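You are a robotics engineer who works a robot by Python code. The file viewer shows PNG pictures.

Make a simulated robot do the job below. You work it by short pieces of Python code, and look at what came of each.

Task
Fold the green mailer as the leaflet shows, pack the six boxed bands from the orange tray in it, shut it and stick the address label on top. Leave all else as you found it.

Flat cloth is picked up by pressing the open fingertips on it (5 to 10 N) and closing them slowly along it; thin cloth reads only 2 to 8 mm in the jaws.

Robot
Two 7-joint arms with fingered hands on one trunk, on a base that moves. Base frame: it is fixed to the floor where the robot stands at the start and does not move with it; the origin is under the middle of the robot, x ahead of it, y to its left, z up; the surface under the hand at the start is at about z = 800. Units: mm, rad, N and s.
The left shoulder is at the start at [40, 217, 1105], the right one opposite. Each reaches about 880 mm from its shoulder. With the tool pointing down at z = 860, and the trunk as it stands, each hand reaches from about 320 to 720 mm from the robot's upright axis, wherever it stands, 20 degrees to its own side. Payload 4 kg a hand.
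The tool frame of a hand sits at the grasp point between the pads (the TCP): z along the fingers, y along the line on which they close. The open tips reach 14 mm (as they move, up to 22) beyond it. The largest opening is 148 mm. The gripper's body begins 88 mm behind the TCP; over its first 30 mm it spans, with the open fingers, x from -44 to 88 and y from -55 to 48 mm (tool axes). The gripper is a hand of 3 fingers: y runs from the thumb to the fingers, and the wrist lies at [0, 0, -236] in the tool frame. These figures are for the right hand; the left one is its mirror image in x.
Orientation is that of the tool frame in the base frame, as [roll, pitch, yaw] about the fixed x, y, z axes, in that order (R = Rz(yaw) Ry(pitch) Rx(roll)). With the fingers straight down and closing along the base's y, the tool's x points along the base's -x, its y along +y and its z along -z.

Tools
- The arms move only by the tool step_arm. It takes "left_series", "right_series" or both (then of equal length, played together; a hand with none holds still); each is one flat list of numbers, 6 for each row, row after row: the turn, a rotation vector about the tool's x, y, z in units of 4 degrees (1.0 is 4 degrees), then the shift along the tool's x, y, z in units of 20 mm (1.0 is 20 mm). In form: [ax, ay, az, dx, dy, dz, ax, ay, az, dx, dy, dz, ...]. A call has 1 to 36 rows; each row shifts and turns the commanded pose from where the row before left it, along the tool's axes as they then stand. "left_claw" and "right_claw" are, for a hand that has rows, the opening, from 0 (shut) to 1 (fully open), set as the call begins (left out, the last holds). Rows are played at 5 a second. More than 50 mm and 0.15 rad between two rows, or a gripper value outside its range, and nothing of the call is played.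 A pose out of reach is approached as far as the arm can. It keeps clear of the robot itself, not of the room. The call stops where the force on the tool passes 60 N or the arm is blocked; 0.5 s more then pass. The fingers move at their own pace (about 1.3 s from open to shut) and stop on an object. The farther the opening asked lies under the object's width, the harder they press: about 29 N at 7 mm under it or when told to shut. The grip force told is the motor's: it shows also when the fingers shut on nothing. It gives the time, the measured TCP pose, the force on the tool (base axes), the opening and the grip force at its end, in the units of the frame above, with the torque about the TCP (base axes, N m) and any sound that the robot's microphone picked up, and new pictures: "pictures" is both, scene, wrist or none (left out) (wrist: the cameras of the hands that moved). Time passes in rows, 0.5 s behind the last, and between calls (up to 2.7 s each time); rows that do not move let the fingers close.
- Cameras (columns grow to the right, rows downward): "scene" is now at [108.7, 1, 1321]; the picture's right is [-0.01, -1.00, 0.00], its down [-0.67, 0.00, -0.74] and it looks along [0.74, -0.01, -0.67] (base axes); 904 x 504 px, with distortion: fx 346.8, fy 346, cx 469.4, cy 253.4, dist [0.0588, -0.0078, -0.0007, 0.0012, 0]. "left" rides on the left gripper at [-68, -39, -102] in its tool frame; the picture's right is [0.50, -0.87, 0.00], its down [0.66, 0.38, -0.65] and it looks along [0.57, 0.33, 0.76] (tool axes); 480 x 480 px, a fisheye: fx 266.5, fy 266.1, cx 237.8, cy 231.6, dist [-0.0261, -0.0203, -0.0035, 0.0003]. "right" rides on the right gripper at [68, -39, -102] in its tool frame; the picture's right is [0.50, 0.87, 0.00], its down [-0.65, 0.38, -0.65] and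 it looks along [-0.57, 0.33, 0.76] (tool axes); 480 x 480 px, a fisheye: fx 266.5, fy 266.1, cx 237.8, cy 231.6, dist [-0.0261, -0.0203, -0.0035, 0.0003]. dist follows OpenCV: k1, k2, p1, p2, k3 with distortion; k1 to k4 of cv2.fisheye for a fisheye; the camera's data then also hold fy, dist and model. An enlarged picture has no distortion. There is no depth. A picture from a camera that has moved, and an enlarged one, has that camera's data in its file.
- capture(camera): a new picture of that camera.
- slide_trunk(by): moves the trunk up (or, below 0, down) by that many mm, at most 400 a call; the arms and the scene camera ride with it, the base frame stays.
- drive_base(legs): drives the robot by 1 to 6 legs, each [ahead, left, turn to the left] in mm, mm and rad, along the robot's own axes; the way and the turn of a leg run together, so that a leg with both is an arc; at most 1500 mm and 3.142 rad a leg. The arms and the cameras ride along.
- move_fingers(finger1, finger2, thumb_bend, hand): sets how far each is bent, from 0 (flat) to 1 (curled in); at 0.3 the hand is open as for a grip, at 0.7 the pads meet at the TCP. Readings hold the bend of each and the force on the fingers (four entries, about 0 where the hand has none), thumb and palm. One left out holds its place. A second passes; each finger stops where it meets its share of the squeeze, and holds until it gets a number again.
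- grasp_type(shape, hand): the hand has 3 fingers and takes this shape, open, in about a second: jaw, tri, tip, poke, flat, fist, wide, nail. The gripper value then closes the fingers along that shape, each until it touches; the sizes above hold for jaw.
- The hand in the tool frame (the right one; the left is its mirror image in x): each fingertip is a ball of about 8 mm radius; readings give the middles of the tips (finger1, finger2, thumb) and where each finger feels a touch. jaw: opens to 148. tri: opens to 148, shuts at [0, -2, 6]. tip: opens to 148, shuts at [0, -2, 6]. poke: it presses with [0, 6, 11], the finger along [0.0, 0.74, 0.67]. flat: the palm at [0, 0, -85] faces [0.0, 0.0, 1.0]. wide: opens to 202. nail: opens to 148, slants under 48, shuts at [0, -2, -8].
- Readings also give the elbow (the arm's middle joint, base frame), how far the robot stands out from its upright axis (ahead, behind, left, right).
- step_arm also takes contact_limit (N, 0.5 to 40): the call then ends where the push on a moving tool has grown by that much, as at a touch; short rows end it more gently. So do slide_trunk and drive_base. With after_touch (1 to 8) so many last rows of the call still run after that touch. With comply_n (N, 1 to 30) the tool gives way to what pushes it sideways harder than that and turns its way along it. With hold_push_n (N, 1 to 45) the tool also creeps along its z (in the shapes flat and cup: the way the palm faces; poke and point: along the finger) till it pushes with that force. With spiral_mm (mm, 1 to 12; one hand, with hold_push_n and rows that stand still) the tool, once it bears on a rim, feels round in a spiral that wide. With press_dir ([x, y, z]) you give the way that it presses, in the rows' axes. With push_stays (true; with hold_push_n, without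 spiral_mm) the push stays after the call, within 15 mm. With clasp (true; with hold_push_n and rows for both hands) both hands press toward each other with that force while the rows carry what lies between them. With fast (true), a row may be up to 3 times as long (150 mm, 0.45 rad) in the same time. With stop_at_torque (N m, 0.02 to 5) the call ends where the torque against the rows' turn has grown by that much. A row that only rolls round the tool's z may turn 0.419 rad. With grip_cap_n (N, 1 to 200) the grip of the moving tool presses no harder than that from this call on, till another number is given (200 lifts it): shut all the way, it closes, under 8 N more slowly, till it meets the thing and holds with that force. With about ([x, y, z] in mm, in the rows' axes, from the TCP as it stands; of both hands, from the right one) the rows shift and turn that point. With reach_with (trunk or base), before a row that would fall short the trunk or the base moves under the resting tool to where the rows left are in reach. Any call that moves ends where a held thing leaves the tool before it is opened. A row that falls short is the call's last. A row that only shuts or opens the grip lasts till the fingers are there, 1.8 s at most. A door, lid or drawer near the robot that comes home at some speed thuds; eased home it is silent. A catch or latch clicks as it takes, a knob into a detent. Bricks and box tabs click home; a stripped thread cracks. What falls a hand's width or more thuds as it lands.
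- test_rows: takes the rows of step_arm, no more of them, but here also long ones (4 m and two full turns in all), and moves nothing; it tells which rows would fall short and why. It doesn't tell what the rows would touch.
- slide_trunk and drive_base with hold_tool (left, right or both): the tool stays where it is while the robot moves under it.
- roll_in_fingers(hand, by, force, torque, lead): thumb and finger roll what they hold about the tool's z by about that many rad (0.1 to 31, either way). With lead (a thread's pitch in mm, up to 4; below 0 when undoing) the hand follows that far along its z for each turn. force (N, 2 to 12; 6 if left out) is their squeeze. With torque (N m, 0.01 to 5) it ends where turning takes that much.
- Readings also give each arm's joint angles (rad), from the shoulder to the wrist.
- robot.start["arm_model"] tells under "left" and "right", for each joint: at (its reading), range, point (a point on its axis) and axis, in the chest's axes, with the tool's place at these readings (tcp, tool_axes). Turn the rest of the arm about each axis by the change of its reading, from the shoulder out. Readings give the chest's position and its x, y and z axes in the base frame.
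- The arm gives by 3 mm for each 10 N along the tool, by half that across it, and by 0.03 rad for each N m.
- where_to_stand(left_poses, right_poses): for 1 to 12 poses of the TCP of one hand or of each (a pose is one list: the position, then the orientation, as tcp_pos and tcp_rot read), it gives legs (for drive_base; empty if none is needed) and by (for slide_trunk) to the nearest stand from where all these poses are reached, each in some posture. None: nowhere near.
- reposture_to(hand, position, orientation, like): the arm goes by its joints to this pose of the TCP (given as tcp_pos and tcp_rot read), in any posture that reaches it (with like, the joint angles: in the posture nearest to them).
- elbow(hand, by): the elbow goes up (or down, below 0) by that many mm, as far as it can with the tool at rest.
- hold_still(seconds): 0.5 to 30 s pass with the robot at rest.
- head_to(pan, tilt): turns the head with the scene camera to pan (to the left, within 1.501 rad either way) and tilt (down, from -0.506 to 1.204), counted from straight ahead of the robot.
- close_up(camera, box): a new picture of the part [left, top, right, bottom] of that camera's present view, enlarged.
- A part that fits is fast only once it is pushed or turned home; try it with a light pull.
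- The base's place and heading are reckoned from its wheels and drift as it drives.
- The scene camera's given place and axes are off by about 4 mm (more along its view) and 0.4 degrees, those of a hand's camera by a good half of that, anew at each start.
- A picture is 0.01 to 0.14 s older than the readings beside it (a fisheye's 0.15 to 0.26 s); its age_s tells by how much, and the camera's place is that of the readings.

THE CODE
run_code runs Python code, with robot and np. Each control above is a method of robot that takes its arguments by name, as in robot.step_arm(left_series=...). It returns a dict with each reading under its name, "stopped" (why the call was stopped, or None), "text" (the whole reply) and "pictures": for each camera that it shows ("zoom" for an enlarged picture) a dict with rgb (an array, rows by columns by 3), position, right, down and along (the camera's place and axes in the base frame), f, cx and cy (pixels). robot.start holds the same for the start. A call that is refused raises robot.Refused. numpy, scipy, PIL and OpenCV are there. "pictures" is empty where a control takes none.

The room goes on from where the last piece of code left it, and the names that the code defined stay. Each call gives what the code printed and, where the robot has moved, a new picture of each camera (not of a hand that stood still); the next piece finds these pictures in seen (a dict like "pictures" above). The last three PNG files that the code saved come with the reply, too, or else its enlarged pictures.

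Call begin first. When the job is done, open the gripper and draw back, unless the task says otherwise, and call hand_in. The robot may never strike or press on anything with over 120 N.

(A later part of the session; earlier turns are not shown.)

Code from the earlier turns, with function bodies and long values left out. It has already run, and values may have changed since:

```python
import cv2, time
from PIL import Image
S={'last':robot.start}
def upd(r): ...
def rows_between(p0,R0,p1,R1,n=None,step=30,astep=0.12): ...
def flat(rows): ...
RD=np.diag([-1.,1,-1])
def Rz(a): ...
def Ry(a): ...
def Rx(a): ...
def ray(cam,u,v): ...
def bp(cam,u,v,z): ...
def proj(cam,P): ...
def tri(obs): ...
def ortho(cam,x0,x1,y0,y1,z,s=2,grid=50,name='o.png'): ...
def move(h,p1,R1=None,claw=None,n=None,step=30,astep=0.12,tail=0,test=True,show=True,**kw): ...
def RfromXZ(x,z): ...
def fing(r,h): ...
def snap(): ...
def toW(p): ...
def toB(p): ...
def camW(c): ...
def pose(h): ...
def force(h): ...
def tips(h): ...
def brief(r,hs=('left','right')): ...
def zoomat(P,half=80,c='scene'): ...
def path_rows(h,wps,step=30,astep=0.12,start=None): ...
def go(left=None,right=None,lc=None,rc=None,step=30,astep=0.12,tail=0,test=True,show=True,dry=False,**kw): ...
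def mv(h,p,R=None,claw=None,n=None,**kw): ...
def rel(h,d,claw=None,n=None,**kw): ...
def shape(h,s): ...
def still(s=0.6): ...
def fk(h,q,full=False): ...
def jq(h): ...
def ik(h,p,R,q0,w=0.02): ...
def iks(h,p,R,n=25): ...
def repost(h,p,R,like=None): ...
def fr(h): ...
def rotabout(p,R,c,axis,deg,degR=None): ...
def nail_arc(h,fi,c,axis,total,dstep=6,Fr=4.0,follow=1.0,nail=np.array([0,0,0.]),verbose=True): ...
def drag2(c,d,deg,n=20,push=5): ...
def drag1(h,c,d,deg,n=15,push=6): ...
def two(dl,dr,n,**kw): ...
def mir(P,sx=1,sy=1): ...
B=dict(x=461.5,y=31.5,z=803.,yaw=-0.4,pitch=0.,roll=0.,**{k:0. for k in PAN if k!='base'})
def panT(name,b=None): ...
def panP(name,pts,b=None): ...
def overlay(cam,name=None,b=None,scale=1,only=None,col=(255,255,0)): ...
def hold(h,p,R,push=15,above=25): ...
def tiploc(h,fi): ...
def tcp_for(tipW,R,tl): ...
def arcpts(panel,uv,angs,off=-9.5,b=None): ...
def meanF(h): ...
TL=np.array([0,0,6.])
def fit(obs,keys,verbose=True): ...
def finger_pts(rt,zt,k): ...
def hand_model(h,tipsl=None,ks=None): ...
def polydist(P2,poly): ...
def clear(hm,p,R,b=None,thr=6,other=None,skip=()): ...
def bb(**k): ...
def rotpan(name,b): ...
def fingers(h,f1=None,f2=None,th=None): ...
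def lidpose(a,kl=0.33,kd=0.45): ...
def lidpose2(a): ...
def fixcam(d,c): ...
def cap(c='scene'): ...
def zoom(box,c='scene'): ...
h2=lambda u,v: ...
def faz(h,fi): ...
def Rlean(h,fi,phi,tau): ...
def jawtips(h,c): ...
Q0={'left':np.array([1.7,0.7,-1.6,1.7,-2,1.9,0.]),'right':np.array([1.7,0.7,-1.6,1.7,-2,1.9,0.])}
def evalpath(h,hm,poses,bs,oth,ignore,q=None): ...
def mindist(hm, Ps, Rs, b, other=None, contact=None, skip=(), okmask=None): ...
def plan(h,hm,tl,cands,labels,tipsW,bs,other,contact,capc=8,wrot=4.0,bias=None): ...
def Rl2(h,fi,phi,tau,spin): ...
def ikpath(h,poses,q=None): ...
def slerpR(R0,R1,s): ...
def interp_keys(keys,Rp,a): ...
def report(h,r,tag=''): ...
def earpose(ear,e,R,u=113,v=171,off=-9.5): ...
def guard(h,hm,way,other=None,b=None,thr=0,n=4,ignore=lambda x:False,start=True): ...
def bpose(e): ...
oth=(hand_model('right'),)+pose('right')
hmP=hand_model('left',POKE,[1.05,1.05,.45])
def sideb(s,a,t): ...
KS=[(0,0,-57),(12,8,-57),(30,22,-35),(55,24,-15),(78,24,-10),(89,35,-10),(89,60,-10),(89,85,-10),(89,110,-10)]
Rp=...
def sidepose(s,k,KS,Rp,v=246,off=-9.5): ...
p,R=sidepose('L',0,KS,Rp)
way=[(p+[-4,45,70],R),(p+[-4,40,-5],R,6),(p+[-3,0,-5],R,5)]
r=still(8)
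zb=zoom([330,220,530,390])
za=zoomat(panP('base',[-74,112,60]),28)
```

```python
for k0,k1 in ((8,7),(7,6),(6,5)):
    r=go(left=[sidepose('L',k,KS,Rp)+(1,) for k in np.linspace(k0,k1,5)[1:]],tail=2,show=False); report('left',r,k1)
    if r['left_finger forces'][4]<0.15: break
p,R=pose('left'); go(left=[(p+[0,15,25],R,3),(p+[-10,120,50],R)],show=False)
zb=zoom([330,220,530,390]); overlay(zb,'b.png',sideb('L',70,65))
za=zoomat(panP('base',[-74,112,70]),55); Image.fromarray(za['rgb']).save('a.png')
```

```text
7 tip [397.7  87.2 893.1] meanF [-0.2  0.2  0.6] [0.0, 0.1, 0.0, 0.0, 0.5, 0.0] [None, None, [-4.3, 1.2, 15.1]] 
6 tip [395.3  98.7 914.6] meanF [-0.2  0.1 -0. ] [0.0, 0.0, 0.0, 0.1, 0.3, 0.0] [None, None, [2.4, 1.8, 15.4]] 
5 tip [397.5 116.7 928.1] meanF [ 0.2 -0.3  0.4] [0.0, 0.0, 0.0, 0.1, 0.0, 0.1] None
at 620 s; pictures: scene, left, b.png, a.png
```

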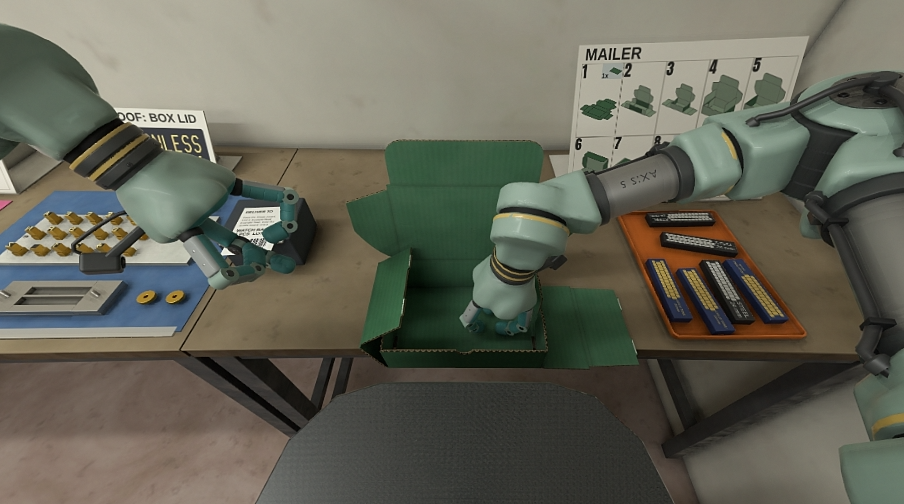

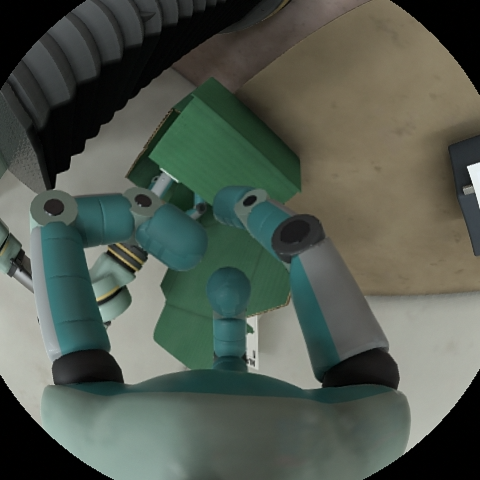

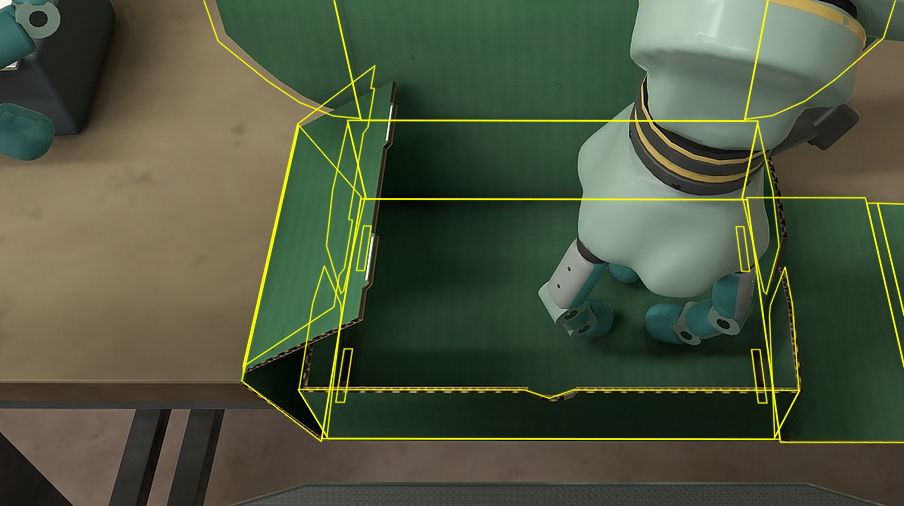

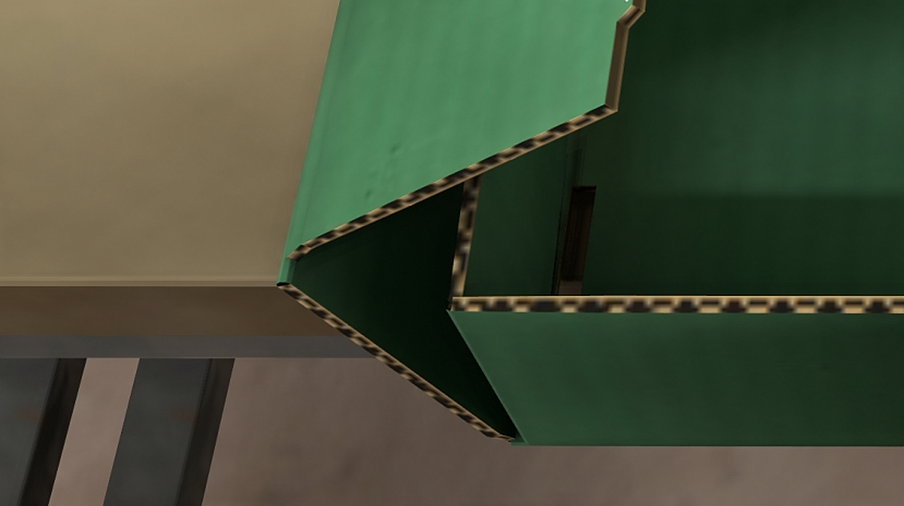

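```python
B.update(outL=70,stL=48,inL=30,y=22)
def sideb(s,a,t):
    st=min(0.62*t,90) if t<145 else 90
    return bb(**{'out'+s:a,'st'+s:st,'in'+s:t-st})
def claw_of_r(r): return float(np.interp(r,[5,18.3,30,44.5,63.5,82],[0,0.15,0.3,0.5,0.75,1]))
def pinchpose(s,a,t,v,hz,gap,lean=11,u=-6,offi=-8):
    sy=1 if s=='L' else -1; b=sideb(s,a,t)
    T=panP('in'+s,[u,sy*v,offi],b)
    F=panP('base',[u,sy*(116.2+2+7.5+gap),hz])
    d=F-T; sep=np.linalg.norm(d); yv=d/sep            # tool y: thumb -> fingers
    xw=Rz(B['yaw'])[:,0]; xw=xw-yv*(xw@yv); xw/=np.linalg.norm(xw)
    z=np.cross(xw,yv); z=z if z[2]<0 else -z
    z=z*np.cos(np.radians(lean))+xw*np.sin(np.radians(lean))
    R=np.stack([np.cross(yv,z),yv,z],1); r=sep/1.5
    return T+yv*r-6*z,R,r,b
PK=[(70,78,250,62,42),(82,85,248,58,16),(89,92,246,55,2),(89,107,245,50,1),(89,122,244,44,1),(89,137,243,37,1),(89,152,242,31,0.5),(89,165,241,27,0),(90,180,240,25,0)]
q=Q0['left']
for k in PK:
    p,R,r,b=pinchpose('L',*k); hm=hand_model('left',jawtips('left',claw_of_r(r)),[.25]*3)
    q,e,an,m=ik('left',p,R,q)
    print(k,p.round(0),R[:,2],'r %.0f'%r,clear(hm,p,R,b,thr=4,other=oth),round(m,2))
```

```text
(70, 78, 250, 62, 42) [400. 168. 886.] [ 0.19 -0.53 -0.82] r 58 [('inL', 'f2d', -3)] 0.13
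(82, 85, 248, 58, 16) [400. 143. 878.] [ 0.19 -0.46 -0.87] r 53 [('inL', 'f2d', -2), ('outL', 'f1d', 4)] 0.11
(89, 92, 246, 55, 2) [400. 129. 872.] [ 0.19 -0.37 -0.91] r 49 [('outL', 'f1d', -3), ('inL', 'f2d', -2), ('feL', 'f1d', 1), ('outL', 'f0d', 3)] 0.11
(89, 107, 245, 50, 1) [400. 128. 864.] [ 0.19 -0.26 -0.95] r 46 [('outL', 'f1d', -3), ('inL', 'f2d', -2), ('feL', 'f1d', 1), ('outL', 'f0d', 1), ('beL', 'f0d', 3)] 0.12
(89, 122, 244, 44, 1) [400. 129. 856.] [ 0.19 -0.16 -0.97] r 42 [('outL', 'f1d', -2), ('inL', 'f2d', -2), ('outL', 'f0d', 0), ('feL', 'f1d', 1), ('beL', 'f0d', 2)] 0.13
(89, 137, 243, 37, 1) [400. 131. 848.] [ 0.19 -0.1  -0.98] r 37 [('inL', 'f2d', -2), ('outL', 'f1d', -1), ('outL', 'f0d', 0), ('beL', 'f0d', 1), ('feL', 'f1d', 2)] 0.15
(89, 152, 242, 31, 0.5) [400. 133. 841.] [ 0.19 -0.06 -0.98] r 30 [('inL', 'f2d', -2), ('outL', 'f1d', -1), ('outL', 'f0d', -1), ('beL', 'f0d', 0), ('feL', 'f1d', 2)] 0.16
(89, 165, 241, 27, 0) [400. 136. 836.] [ 0.19 -0.05 -0.98] r 24 [('inL', 'f2d', -3), ('outL', 'f1d', -2), ('beL', 'f0d', -1), ('outL', 'f0d', -1), ('feL', 'f1d', 1)] 0.16
(90, 180, 240, 25, 0) [400. 140. 834.] [ 0.19 -0.03 -0.98] r 16 [('inL', 'f2d', -3), ('beL', 'f0d', -1), ('outL', 'f1d', -1), ('outL', 'f0d', -1), ('feL', 'f1d', 1)] 0.16
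at 620 s; pictures: none, as the robot has not moved
```

```python
shape('left','jaw')
p,R,r0,b=pinchpose('L',*PK[0])
go(left=[([400,280,970],Rz(90)@RD),([390,260,960],Rz(10)@RD)],lc=claw_of_r(r0),show=False); still(1)
way=[(p-R[:,2]*70+[0,0,15],R),(p+[0,3,8],R,6)]; guard('left',hand_model('left'),way,oth,thr=-1)
go(left=way); fing(S['last'],'left')
def pinchstep(h,s,k,PK,cap_n=10,n=3,tail=1,**kw):
    i=min(int(k),len(PK)-2);f=k-i; kk=np.array(PK[i])*(1-f)+np.array(PK[i+1])*f
    p,R,rr,b=pinchpose(s,*kk,**kw)
    r=go(**{h:[(p,R,n)],h[0]+'c':claw_of_r(rr)},tail=tail,show=False,grip_cap_n=cap_n)
    snd=[l for l in r['text'].split('\n') if 'click' in l or 'sound' in l or 'heard' in l]
    print('k %.1f'%k,'t %.0f'%kk[1],'r want %.0f'%rr,'w',r[h+'_grip_width'],'gf',r[h+'_finger_force'],r[h+'_finger forces'],'F',force(h).round(1),r['stopped'] or '',snd)
    return r,b
for k in (0,0.5,1,1.5,2,2.5,3):
    r,b=pinchstep('left','L',k,PK)
zb=zoom([330,220,530,390]); overlay(zb,'b.png',b); Image.fromarray(zb['rgb']).save('a.png')
```

```text
t 629.8 stopped: None
  L p [401.4 171.8 895.4] z [ 0.19 -0.53 -0.83] y [-0.    0.84 -0.54] F [ 0.6 -0.7  0.6] w 99.7 gf 0.0 ff [0.1, 0.0, 0.0, 0.0, 0.0, 0.1]
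   >> right_touch: [[15.9, 7.5, 15.3], -, -]
jaw bend [0.43, 0.43, 0.44] tips [[-50.4, 29.1, 6.0], [50.1, 28.3, 6.1], [-0.5, -58.8, 5.9]] w 99.7
k 0.0 t 78 r want 58 w 99.9 gf 0.1 [0.1, 0.0, 0.1, 0.0, 0.4, 0.0] F [ 0.   0.5 -0.2]  []
k 0.5 t 82 r want 56 w 96.4 gf 0.0 [0.0, 0.1, 0.0, 0.0, 0.5, 0.1] F [0.4 0.4 1.1]  []
k 1.0 t 85 r want 53 w 92.8 gf 0.0 [0.0, 0.0, 0.0, 0.0, 0.6, 0.0] F [-0.2  0.4  0.9]  []
k 1.5 t 88 r want 51 w 88.9 gf 0.0 [0.0, 0.0, 0.1, 0.0, 0.3, 0.0] F [-0.8 -0.4 -0.4] stopped in row 4 (left hand): the held thing left the tool; the commanded pose is now the measured one []
k 2.0 t 92 r want 49 w 75.5 gf 0.9 [0.0, 0.2, 0.0, 0.1, 0.4, 0.1] F [-0.8 -0.3  0.7]  []
k 2.5 t 100 r want 47 w 78.7 gf 0.1 [0.0, 0.0, 0.0, 0.1, 1.0, 0.1] F [-0.3  0.6  1.6]  []
k 3.0 t 107 r want 46 w 77.6 gf 0.2 [0.0, 0.0, 0.1, 0.0, 1.3, 0.0] F [1.3 0.2 1.6]  []
at 639 s; pictures: scene, left, b.png, a.png
```

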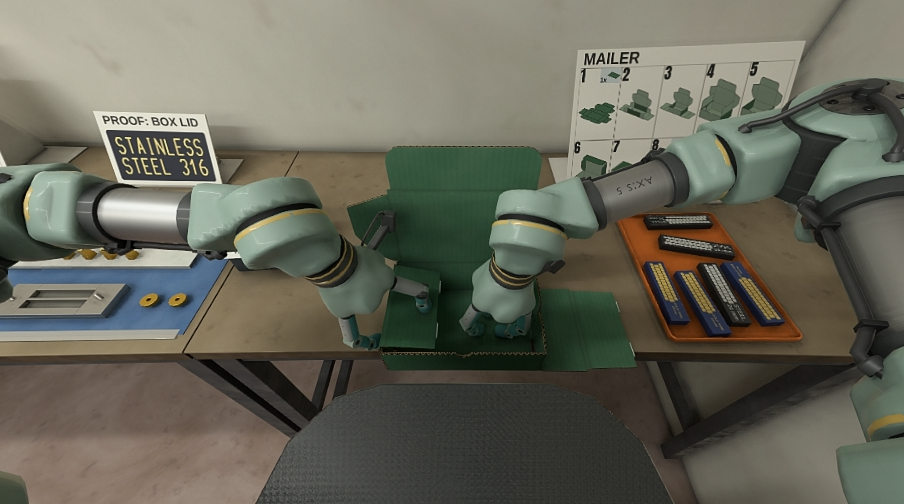

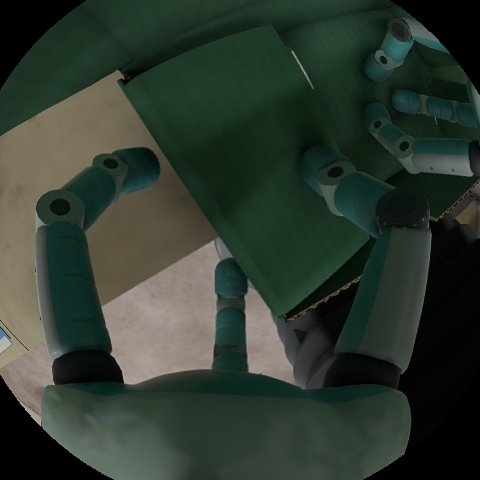

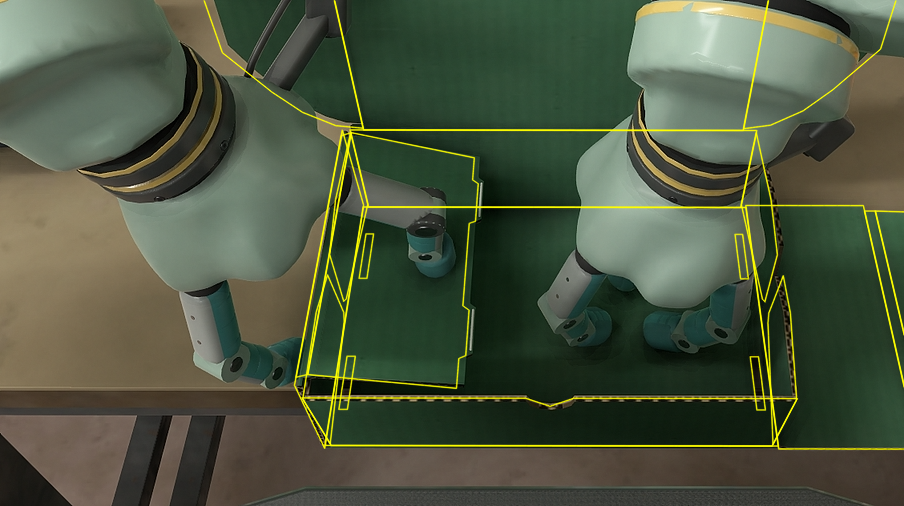

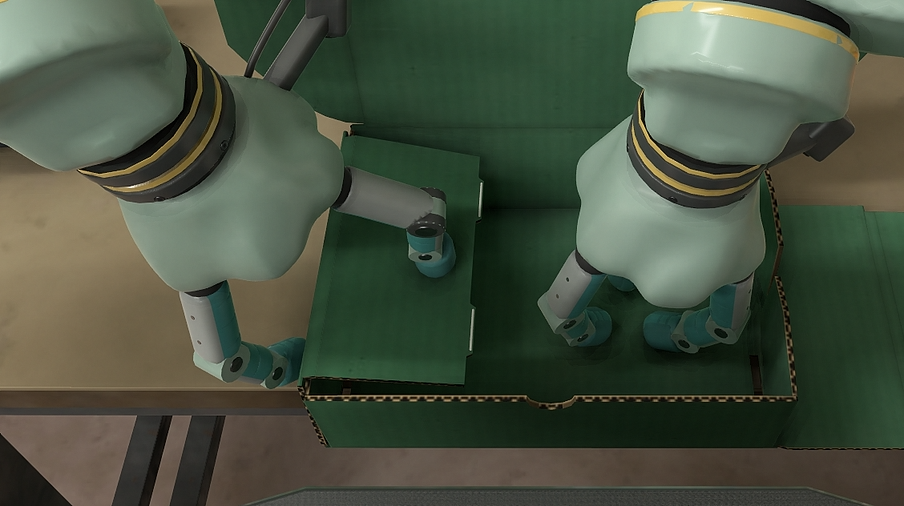

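```python
for k in (3.5,4,4.5,5,5.5,6,6.5,7):
    r,b=pinchstep('left','L',k,PK)
    if max(r['left_finger forces'])>8: break
zb=zoom([330,220,530,390]); overlay(zb,'b.png',b)
zr=cap('right'); Image.fromarray(cv2.resize(zr['rgb'],None,fx=1.5,fy=1.5)).save('a.png'); Image.fromarray(zb['rgb']).save('c.png')
```

```text
k 3.5 t 114 r want 44 w 75.2 gf 0.1 [0.1, 0.0, 0.0, 0.0, 1.0, 0.1] F [ 0.8 -0.3  0.3]  []
k 4.0 t 122 r want 42 w 59.8 gf 1.0 [0.4, 1.2, 0.0, 0.1, 1.7, 0.0] F [-0.5  0.5  1.3]  []
k 4.5 t 130 r want 40 w 63.4 gf 0.0 [0.0, 0.1, 0.0, 0.1, 2.2, 0.0] F [0.1 0.1 2. ]  []
k 5.0 t 137 r want 37 w 53.5 gf 1.1 [0.7, 0.8, 0.0, 0.1, 2.5, 0.1] F [-0.5 -0.7  1.8]  []
k 5.5 t 144 r want 34 w 49.5 gf 0.9 [1.3, 0.8, 0.0, 0.1, 2.0, 0.1] F [0.9 0.7 2.2]  []
k 6.0 t 152 r want 30 w 40.1 gf 1.2 [0.7, 0.5, 0.0, 0.0, 1.9, 0.0] F [ 1.  -1.   3.1]  []
k 6.5 t 158 r want 27 w 34.9 gf 0.7 [1.1, 0.6, 0.0, 0.1, 1.7, 0.0] F [-0.9  0.8  2.3]  []
k 7.0 t 165 r want 24 w 33.0 gf 3.6 [2.5, 1.5, 0.0, 0.1, 4.5, 0.0] F [ 0.2 -0.5  4.1]  []
at 650 s; pictures: scene, left, b.png, a.png, c.png
```

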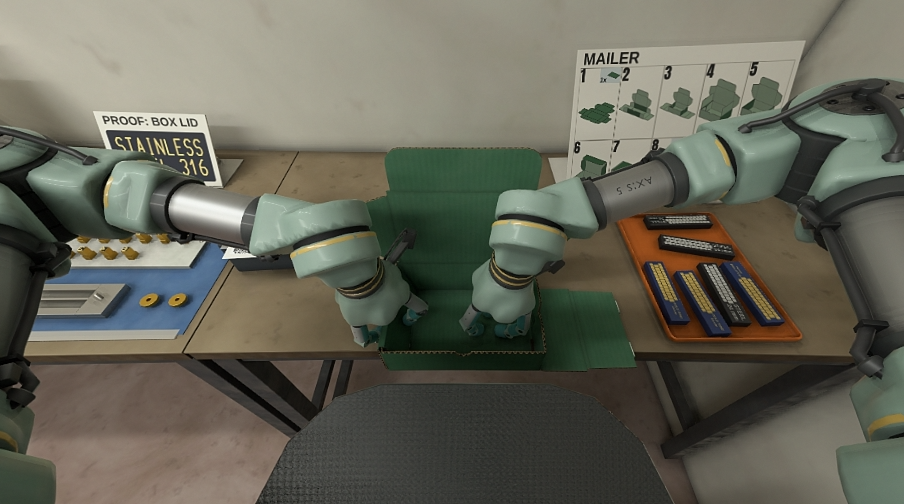

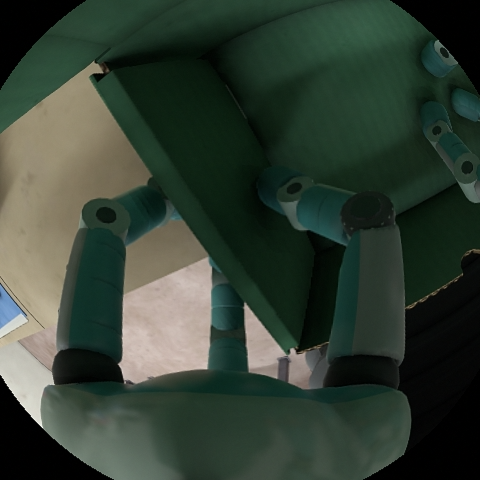

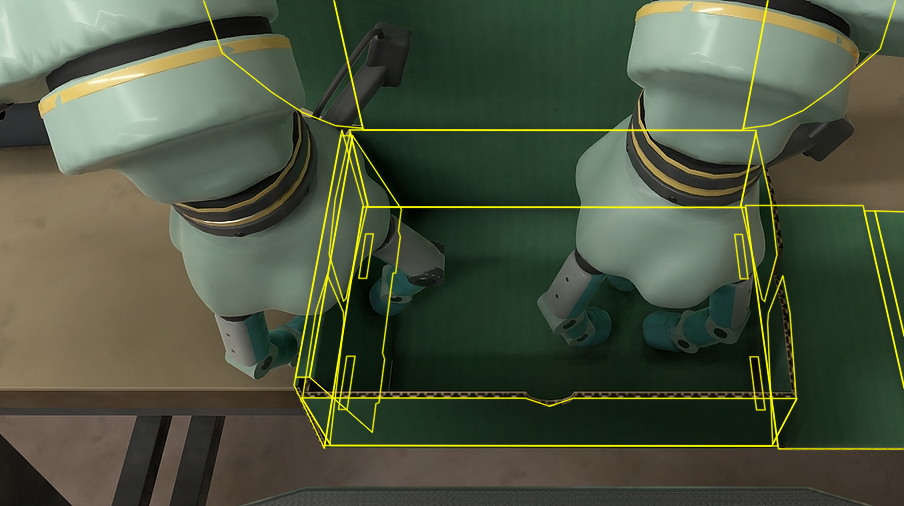

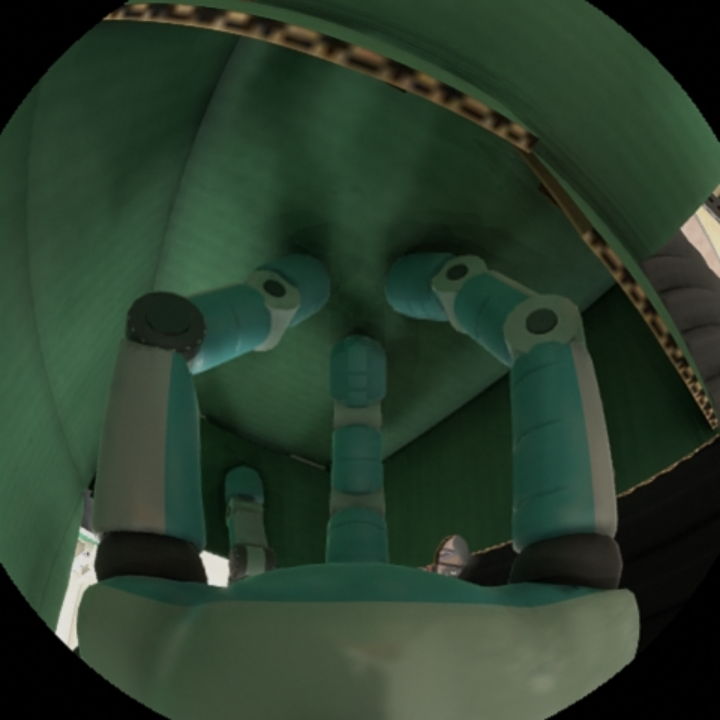

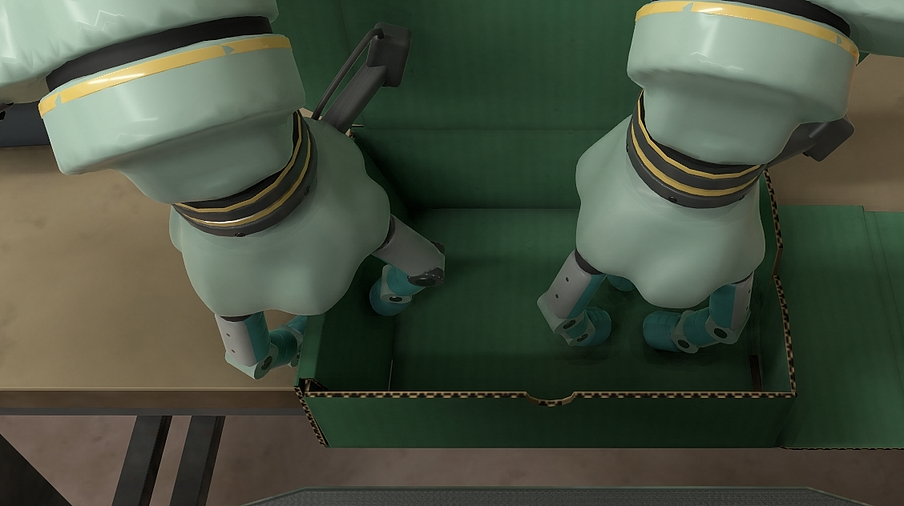

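```python
PK2=[(89,165,241,28,0),(89,170,240,28,0),(90,175,239.5,27.5,0),(90,180,239,27,0)]
for k in (0.6,1.2,1.8,2.4,3):
    r,b=pinchstep('left','L',k,PK2,cap_n=14,tail=2)
    print('    ',r.get('left_touch'))
zb=zoom([330,220,530,390]); Image.fromarray(zb['rgb']).save('c.png')
print(r['text'][-400:])
```

```text
k 0.6 t 168 r want 22 w 30.6 gf 7.1 [4.3, 3.6, 0.1, 0.0, 10.1, 0.1] F [-2.  -0.7  6.7]  []
     [[-8.7, 2.9, 2.2], [10.5, 3.4, 1.7], [0.3, -18.8, 7.1]]
k 1.2 t 171 r want 20 w 31.9 gf 14.1 [6.8, 5.8, 0.0, 0.0, 18.3, 0.1] F [-0.6 -3.6  8.8]  []
     [[-7.5, 2.6, 2.0], [10.0, 2.7, 1.2], [0.2, -20.4, 6.4]]
k 1.8 t 174 r want 19 w 31.7 gf 13.4 [6.2, 5.9, 0.0, 0.0, 20.8, 0.1] F [-0.7 -6.6  7.1]  []
     [[-9.2, 2.3, 2.5], [10.3, 2.8, 2.6], [0.0, -20.9, 5.9]]
k 2.4 t 177 r want 18 w 32.1 gf 14.2 [6.5, 6.1, 0.0, 0.0, 22.7, 0.0] F [-0.7 -7.7 10.3]  []
     [[-9.4, 1.1, 2.0], [10.3, -0.1, 1.8], [-0.8, -22.0, 6.6]]
k 3.0 t 180 r want 16 w 33.0 gf 14.3 [7.0, 6.4, 0.0, 0.1, 24.5, 0.0] F [-0.1 -7.9 12.2]  []
     [[-8.9, 0.7, 1.6], [9.9, 1.0, 0.6], [-0.4, -21.5, 6.6]]
1.372, 1.401]
right_elbow: [466.6, -387.3, 1138.8]
left joints allow a turn about the tool's z of: [3.316, -3.84]
trunk travel left (down, up): [-284.0, 222.0]
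robot x, y, heading: [116.2, -14.4, -0.101]
stands out: [458.0, 276.0, 459.0, 404.0]
chest position: [122.2, -13.5, 1113.5]
chest axes: [[0.9944, -0.106, -0.0026], [0.106, 0.9944, 0.0006], [0.0025, -0.0009, 1.0]]
head pan, tilt: [0.0, 0.85]
at 657 s; pictures: scene, left, c.png
```

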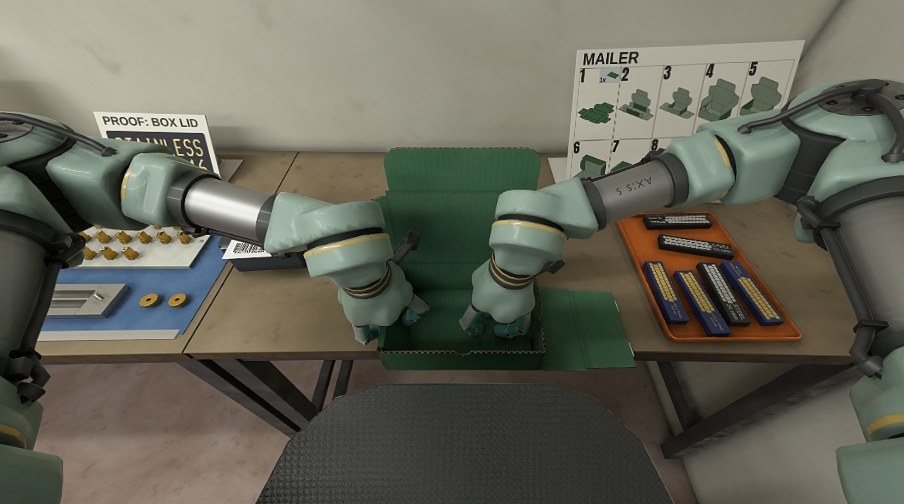

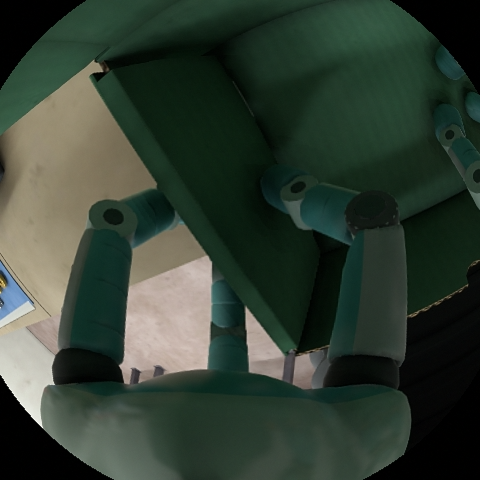

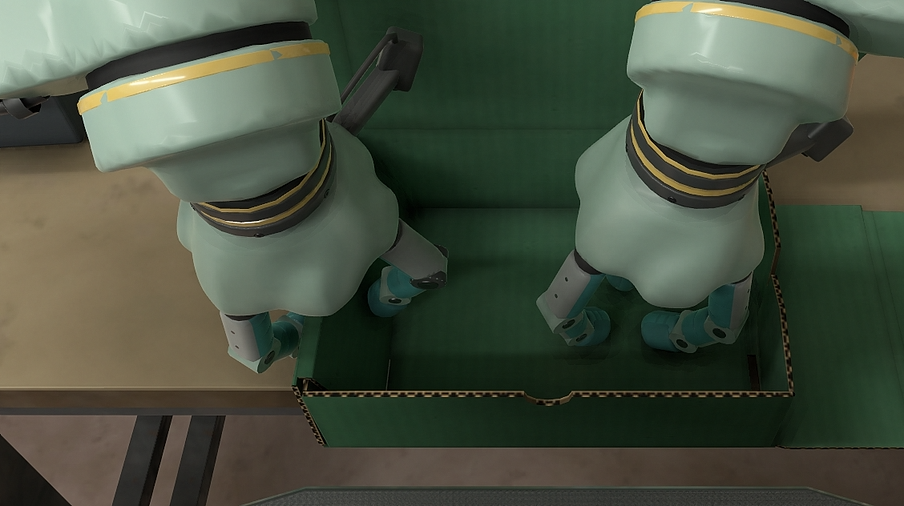

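```python
def st(h,tag=''):
    r=S['last']; snd=[l for l in r['text'].split('\n') if any(w in l for w in ('click','sound','heard','crack','tear','thud'))]
    print(tag,'p',pose(h)[0].round(1),'w',r[h+'_grip_width'],'gf',r[h+'_finger_force'],r[h+'_finger forces'],'F',meanF(h).round(1),r['stopped'] or '',snd)
za=zoomat(panP('base',[-74,110,65]),26); Image.fromarray(za['rgb']).save('a.png')
p,R=pose('left')
r=go(left=[(p+[0,-1.5,3],R,3)],tail=3,show=False); st('left')
za=zoomat(panP('base',[-74,110,65]),26); Image.fromarray(za['rgb']).save('b.png')
z=zoom([70,30,290,250],'left'); Image.fromarray(np.clip(z['rgb']*1.8,0,255).astype(np.uint8)).save('c.png')
```

```text
p [400.1 138.6 836.5] w 32.8 gf 13.9 [6.6, 5.8, 0.0, 0.0, 21.9, 0.0] F [ 1.6 -6.5  6.4]  []
at 658 s; pictures: scene, a.png, b.png, c.png
```

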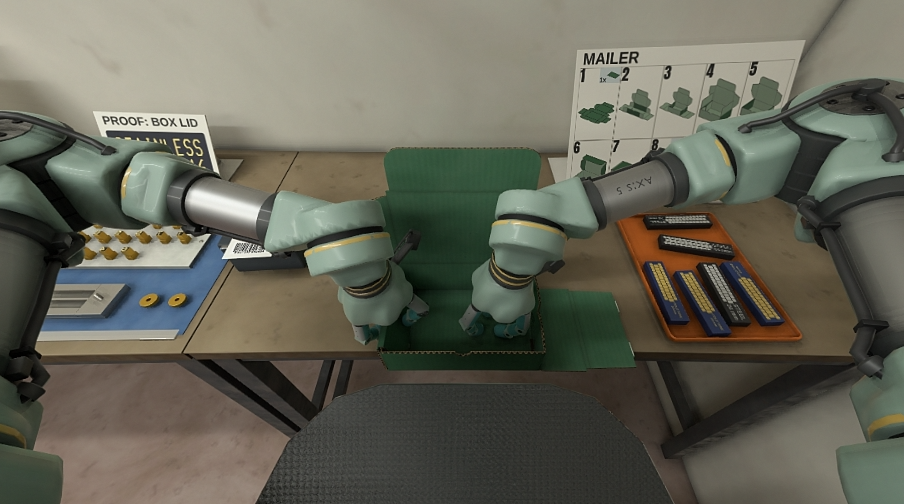

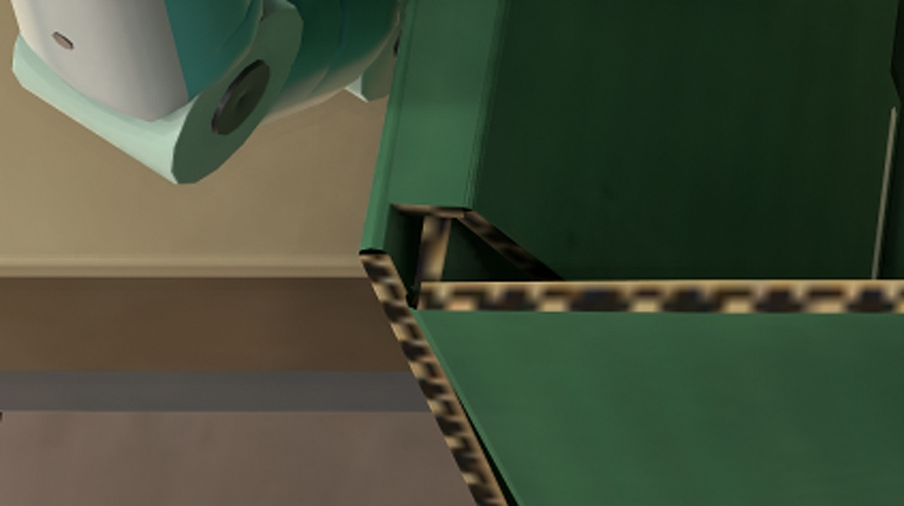

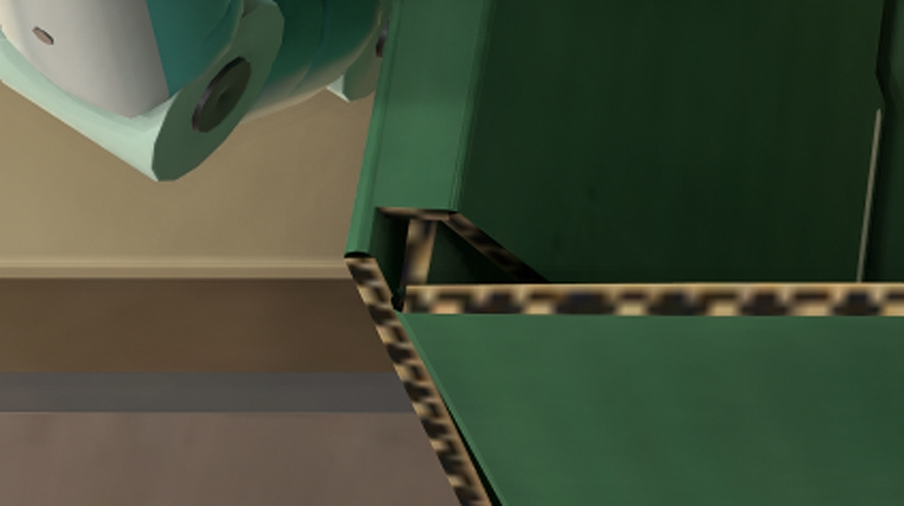

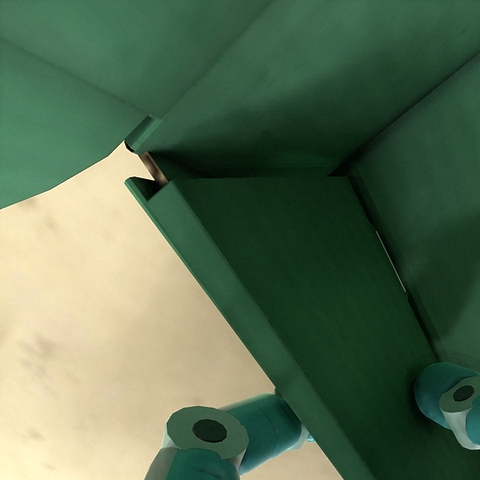

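```python
p,R=pose('left')
r=go(left=[(p+[0,-2.5,2],R,3)],tail=3,show=False); st('left')
for i in range(3):
    p,R=pose('left'); c=tips('left')[:2].mean(0)
    p1,R1=rotabout(p,R,c,[1,0,0],-2.5)
    r=go(left=[(p1,R1,3)],tail=3,show=False); st('left',i)
    if r['left_grip_width']<22: break
za=zoomat(panP('base',[-74,110,65]),26); Image.fromarray(za['rgb']).save('b.png')
```

```text
p [400.1 138.1 837.7] w 31.6 gf 13.9 [8.1, 6.8, 0.0, 0.1, 18.0, 0.0] F [ 2.5 -1.7  2.6]  []
0 p [400.  138.5 837.5] w 30.8 gf 13.5 [7.3, 6.1, 0.0, 0.0, 16.6, 0.1] F [ 2.5 -2.1  1.9]  []
1 p [400.6 140.5 837.1] w 31.2 gf 14.3 [7.0, 7.1, 0.0, 0.0, 14.7, 0.0] F [ 1.5 -0.6 -0.1]  []
2 p [400.5 140.5 836.9] w 30.8 gf 14.0 [6.4, 6.6, 0.0, 0.0, 14.6, 0.0] F [ 1.1 -1.9  0.2]  []
at 664 s; pictures: scene, left, b.png
```

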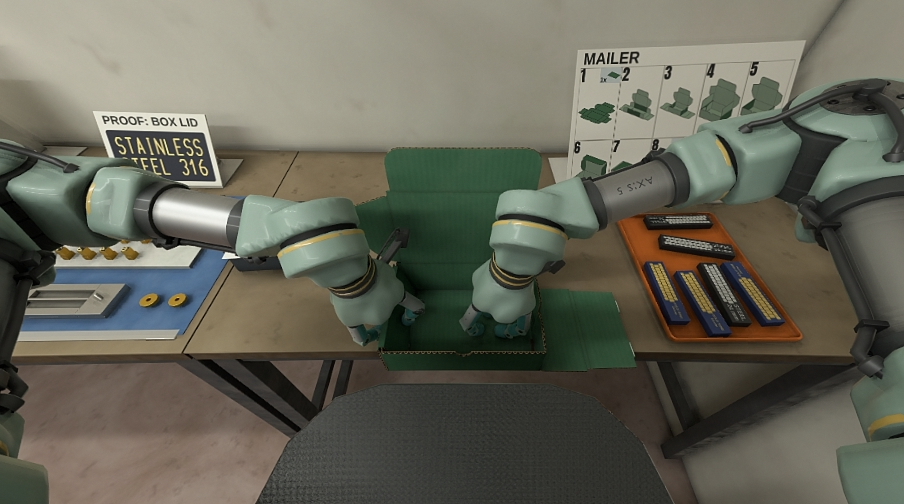

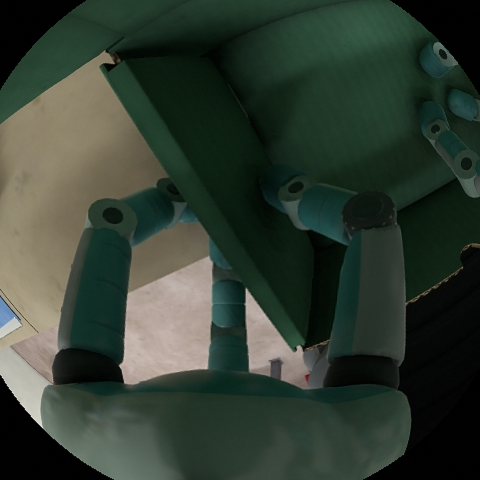

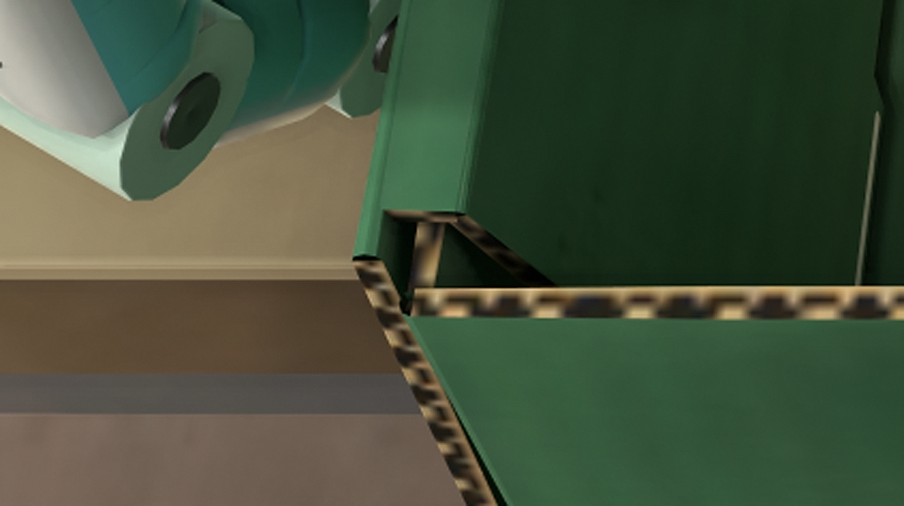

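```python
for i in range(3):
    p,R=pose('left'); c=tips('left')[:2].mean(0)
    p1,R1=rotabout(p,R,c,[1,0,0],-3)
    r=go(left=[(p1+[0,-0.5,0.3],R1,3)],tail=3,show=False); st('left',i); print('    ',r['left_wrist_torque'],r['left_fingertips'])
    if r['left_grip_width']<22: break
if r['left_grip_width']>22:
    r=upd(robot.step_arm(left_series=[0]*6*6,left_claw=0.08,grip_cap_n=20)); st('left','cap20')
za=zoomat(panP('base',[-74,110,65]),26); Image.fromarray(za['rgb']).save('b.png')
```

```text
0 p [399.3 140.  837.5] w 29.1 gf 9.8 [4.9, 5.5, 0.0, 0.0, 10.9, 0.0] F [ 1.2 -1.4  0.2]  []
     [0.09, 0.01, -0.03] [[-10.2, 6.1, 2.4], [10.3, 7.3, 2.4], [0.9, -24.3, 5.5]]
1 p [399.2 139.9 837.8] w 29.3 gf 9.7 [4.4, 5.4, 0.0, 0.1, 8.7, 0.0] F [0.7 0.  0.1]  []
     [0.11, 0.0, 0.01] [[-10.0, 6.9, 3.1], [10.3, 7.3, 2.4], [0.9, -24.3, 5.5]]
2 p [400.5 138.5 839.3] w 29.3 gf 13.9 [5.3, 7.9, 0.0, 0.0, 11.6, 0.0] F [-0.6  0.2 -0. ]  []
     [0.21, -0.02, -0.04] [[-8.9, 6.3, 2.0], [11.4, 8.3, 2.4], [-0.3, -22.7, 5.6]]
cap20 p [401.  139.8 839.7] w 25.0 gf 20.3 [11.3, 13.5, 0.1, 0.0, 16.5, 0.0] F [ 0.3  1.6 -0. ]  []
at 671 s; pictures: scene, left, b.png
```

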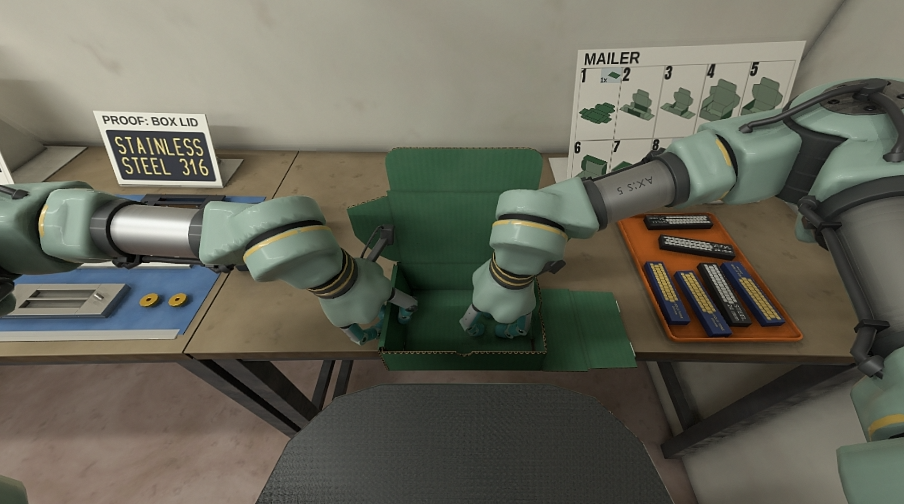

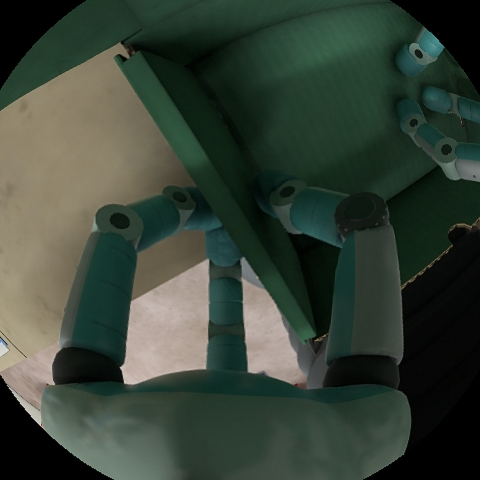

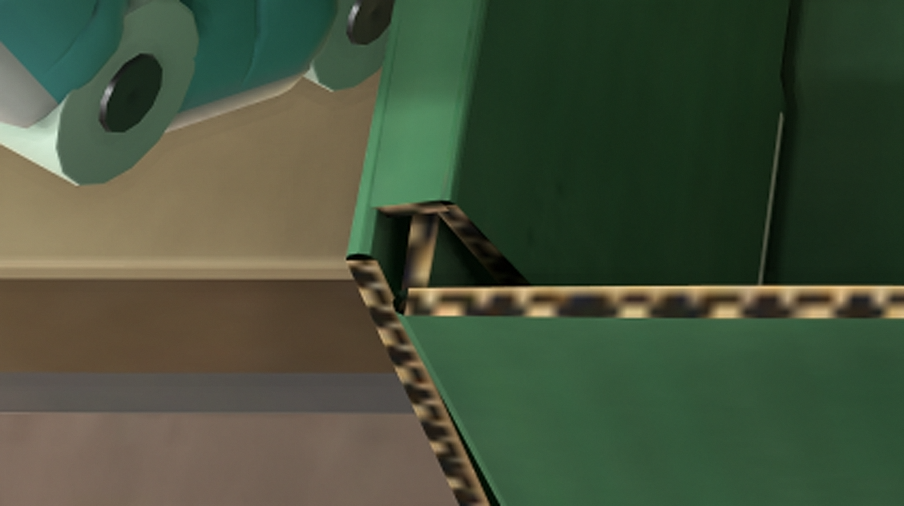

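```python
r=upd(robot.step_arm(left_series=[0]*6*5,left_claw=0.03,grip_cap_n=20)); st('left','cap20')
for i in range(3):
    if r['left_grip_width']<15: break
    p,R=pose('left'); c=tips('left')[:2].mean(0)
    p1,R1=rotabout(p,R,c,[1,0,0],-2.5)
    r=go(left=[(p1+[0,0.7,0],R1,3)],tail=4,show=False); st('left',i); print('    ',r['left_wrist_torque'])
za=zoomat(panP('base',[-74,110,65]),26); Image.fromarray(za['rgb']).save('b.png')
```

```text
cap20 p [401.  139.8 839.8] w 24.6 gf 19.9 [11.6, 13.4, 0.0, 0.0, 16.5, 0.0] F [-0.   2.3  0.1]  []
0 p [400.8 141.  840. ] w 20.6 gf 20.3 [14.5, 16.6, 0.1, 0.0, 17.3, 0.0] F [ 0.   2.4 -0. ]  []
     [0.25, -0.09, 0.04]
1 p [400.5 141.2 840. ] w 20.6 gf 20.3 [13.4, 18.2, 0.1, 0.1, 17.2, 0.0] F [ 0.2  2.3 -0.2]  []
     [0.27, 0.01, 0.0]
2 p [399.9 140.5 838. ] w 21.2 gf 14.2 [0.1, 13.6, 0.1, 0.1, 12.3, 0.1] F [ 0.5 -0.1  0.2]  []
     [0.17, 0.01, 0.02]
at 678 s; pictures: scene, left, b.png
```

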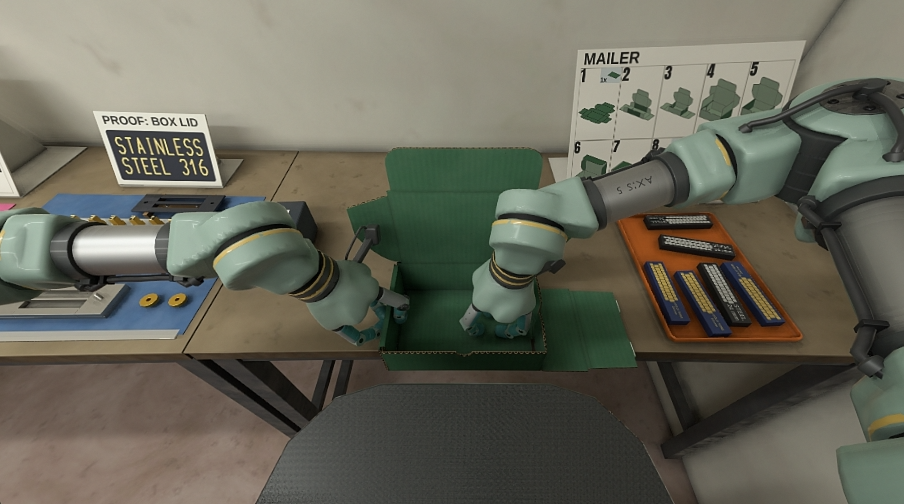

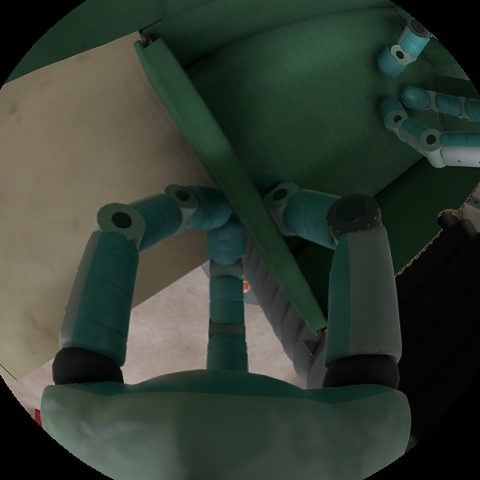

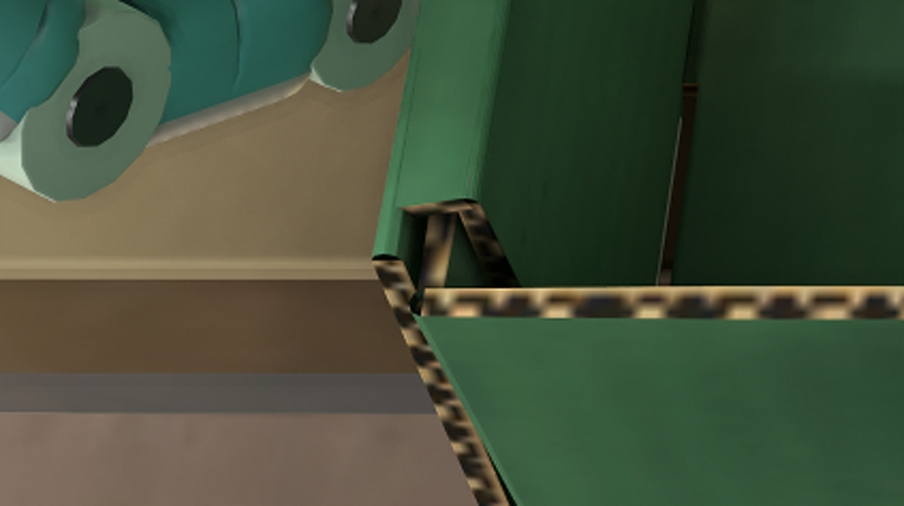

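```python
for i in range(7):
    p,R=pose('left'); c=tips('left')[:2].mean(0)
    p1,R1=rotabout(p,R,c,[1,0,0],3.5)
    r=go(left=[(p1,R1,3)],tail=2,show=False,grip_cap_n=14); st('left',i); print('    ',r['left_wrist_torque'])
za=zoomat(panP('base',[-74,110,65]),26); Image.fromarray(za['rgb']).save('b.png')
print(pose('left')[1][:,2])
```

```text
0 p [399.7 140.3 838.5] w 20.2 gf 9.8 [0.0, 0.0, 0.1, 0.0, 8.6, 0.1] F [ 0.6 -0.3  0.1]  []
     [0.06, -0.03, 0.04]
1 p [399.8 141.5 840.5] w 19.6 gf 9.6 [0.0, 0.0, 0.1, 0.0, 8.3, 0.0] F [-0.1 -0.8  1.4]  []
     [0.09, -0.03, 0.01]
2 p [399.6 141.4 840.8] w 18.7 gf 13.8 [0.1, 0.0, 0.0, 0.1, 12.5, 0.0] F [ 0.6 -3.2  1.4]  []
     [0.07, 0.04, 0.04]
3 p [399.5 141.2 840.9] w 18.4 gf 13.6 [0.0, 0.0, 0.1, 0.0, 12.4, 0.1] F [ 0.8 -3.9  2.4]  []
     [-0.02, -0.02, -0.02]
4 p [399.4 139.6 839. ] w 19.0 gf 13.6 [0.1, 0.1, 0.0, 0.0, 13.3, 0.1] F [-0.1 -2.8  4.6]  []
     [-0.05, 0.02, 0.03]
5 p [399.5 139.5 839.1] w 19.4 gf 13.8 [0.0, 0.0, 0.0, 0.1, 13.4, 0.0] F [-0.4 -4.4  4.7]  []
     [-0.1, 0.05, 0.02]
6 p [399.5 139.1 839.3] w 19.5 gf 13.8 [0.1, 0.1, 0.0, 0.1, 14.4, 0.0] F [ 0.  -4.5  4.8]  ['heard: click, click']
     [-0.11, 0.0, -0.01]
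[ 0.18  0.04 -0.98]
at 688 s; pictures: scene, left, b.png
```

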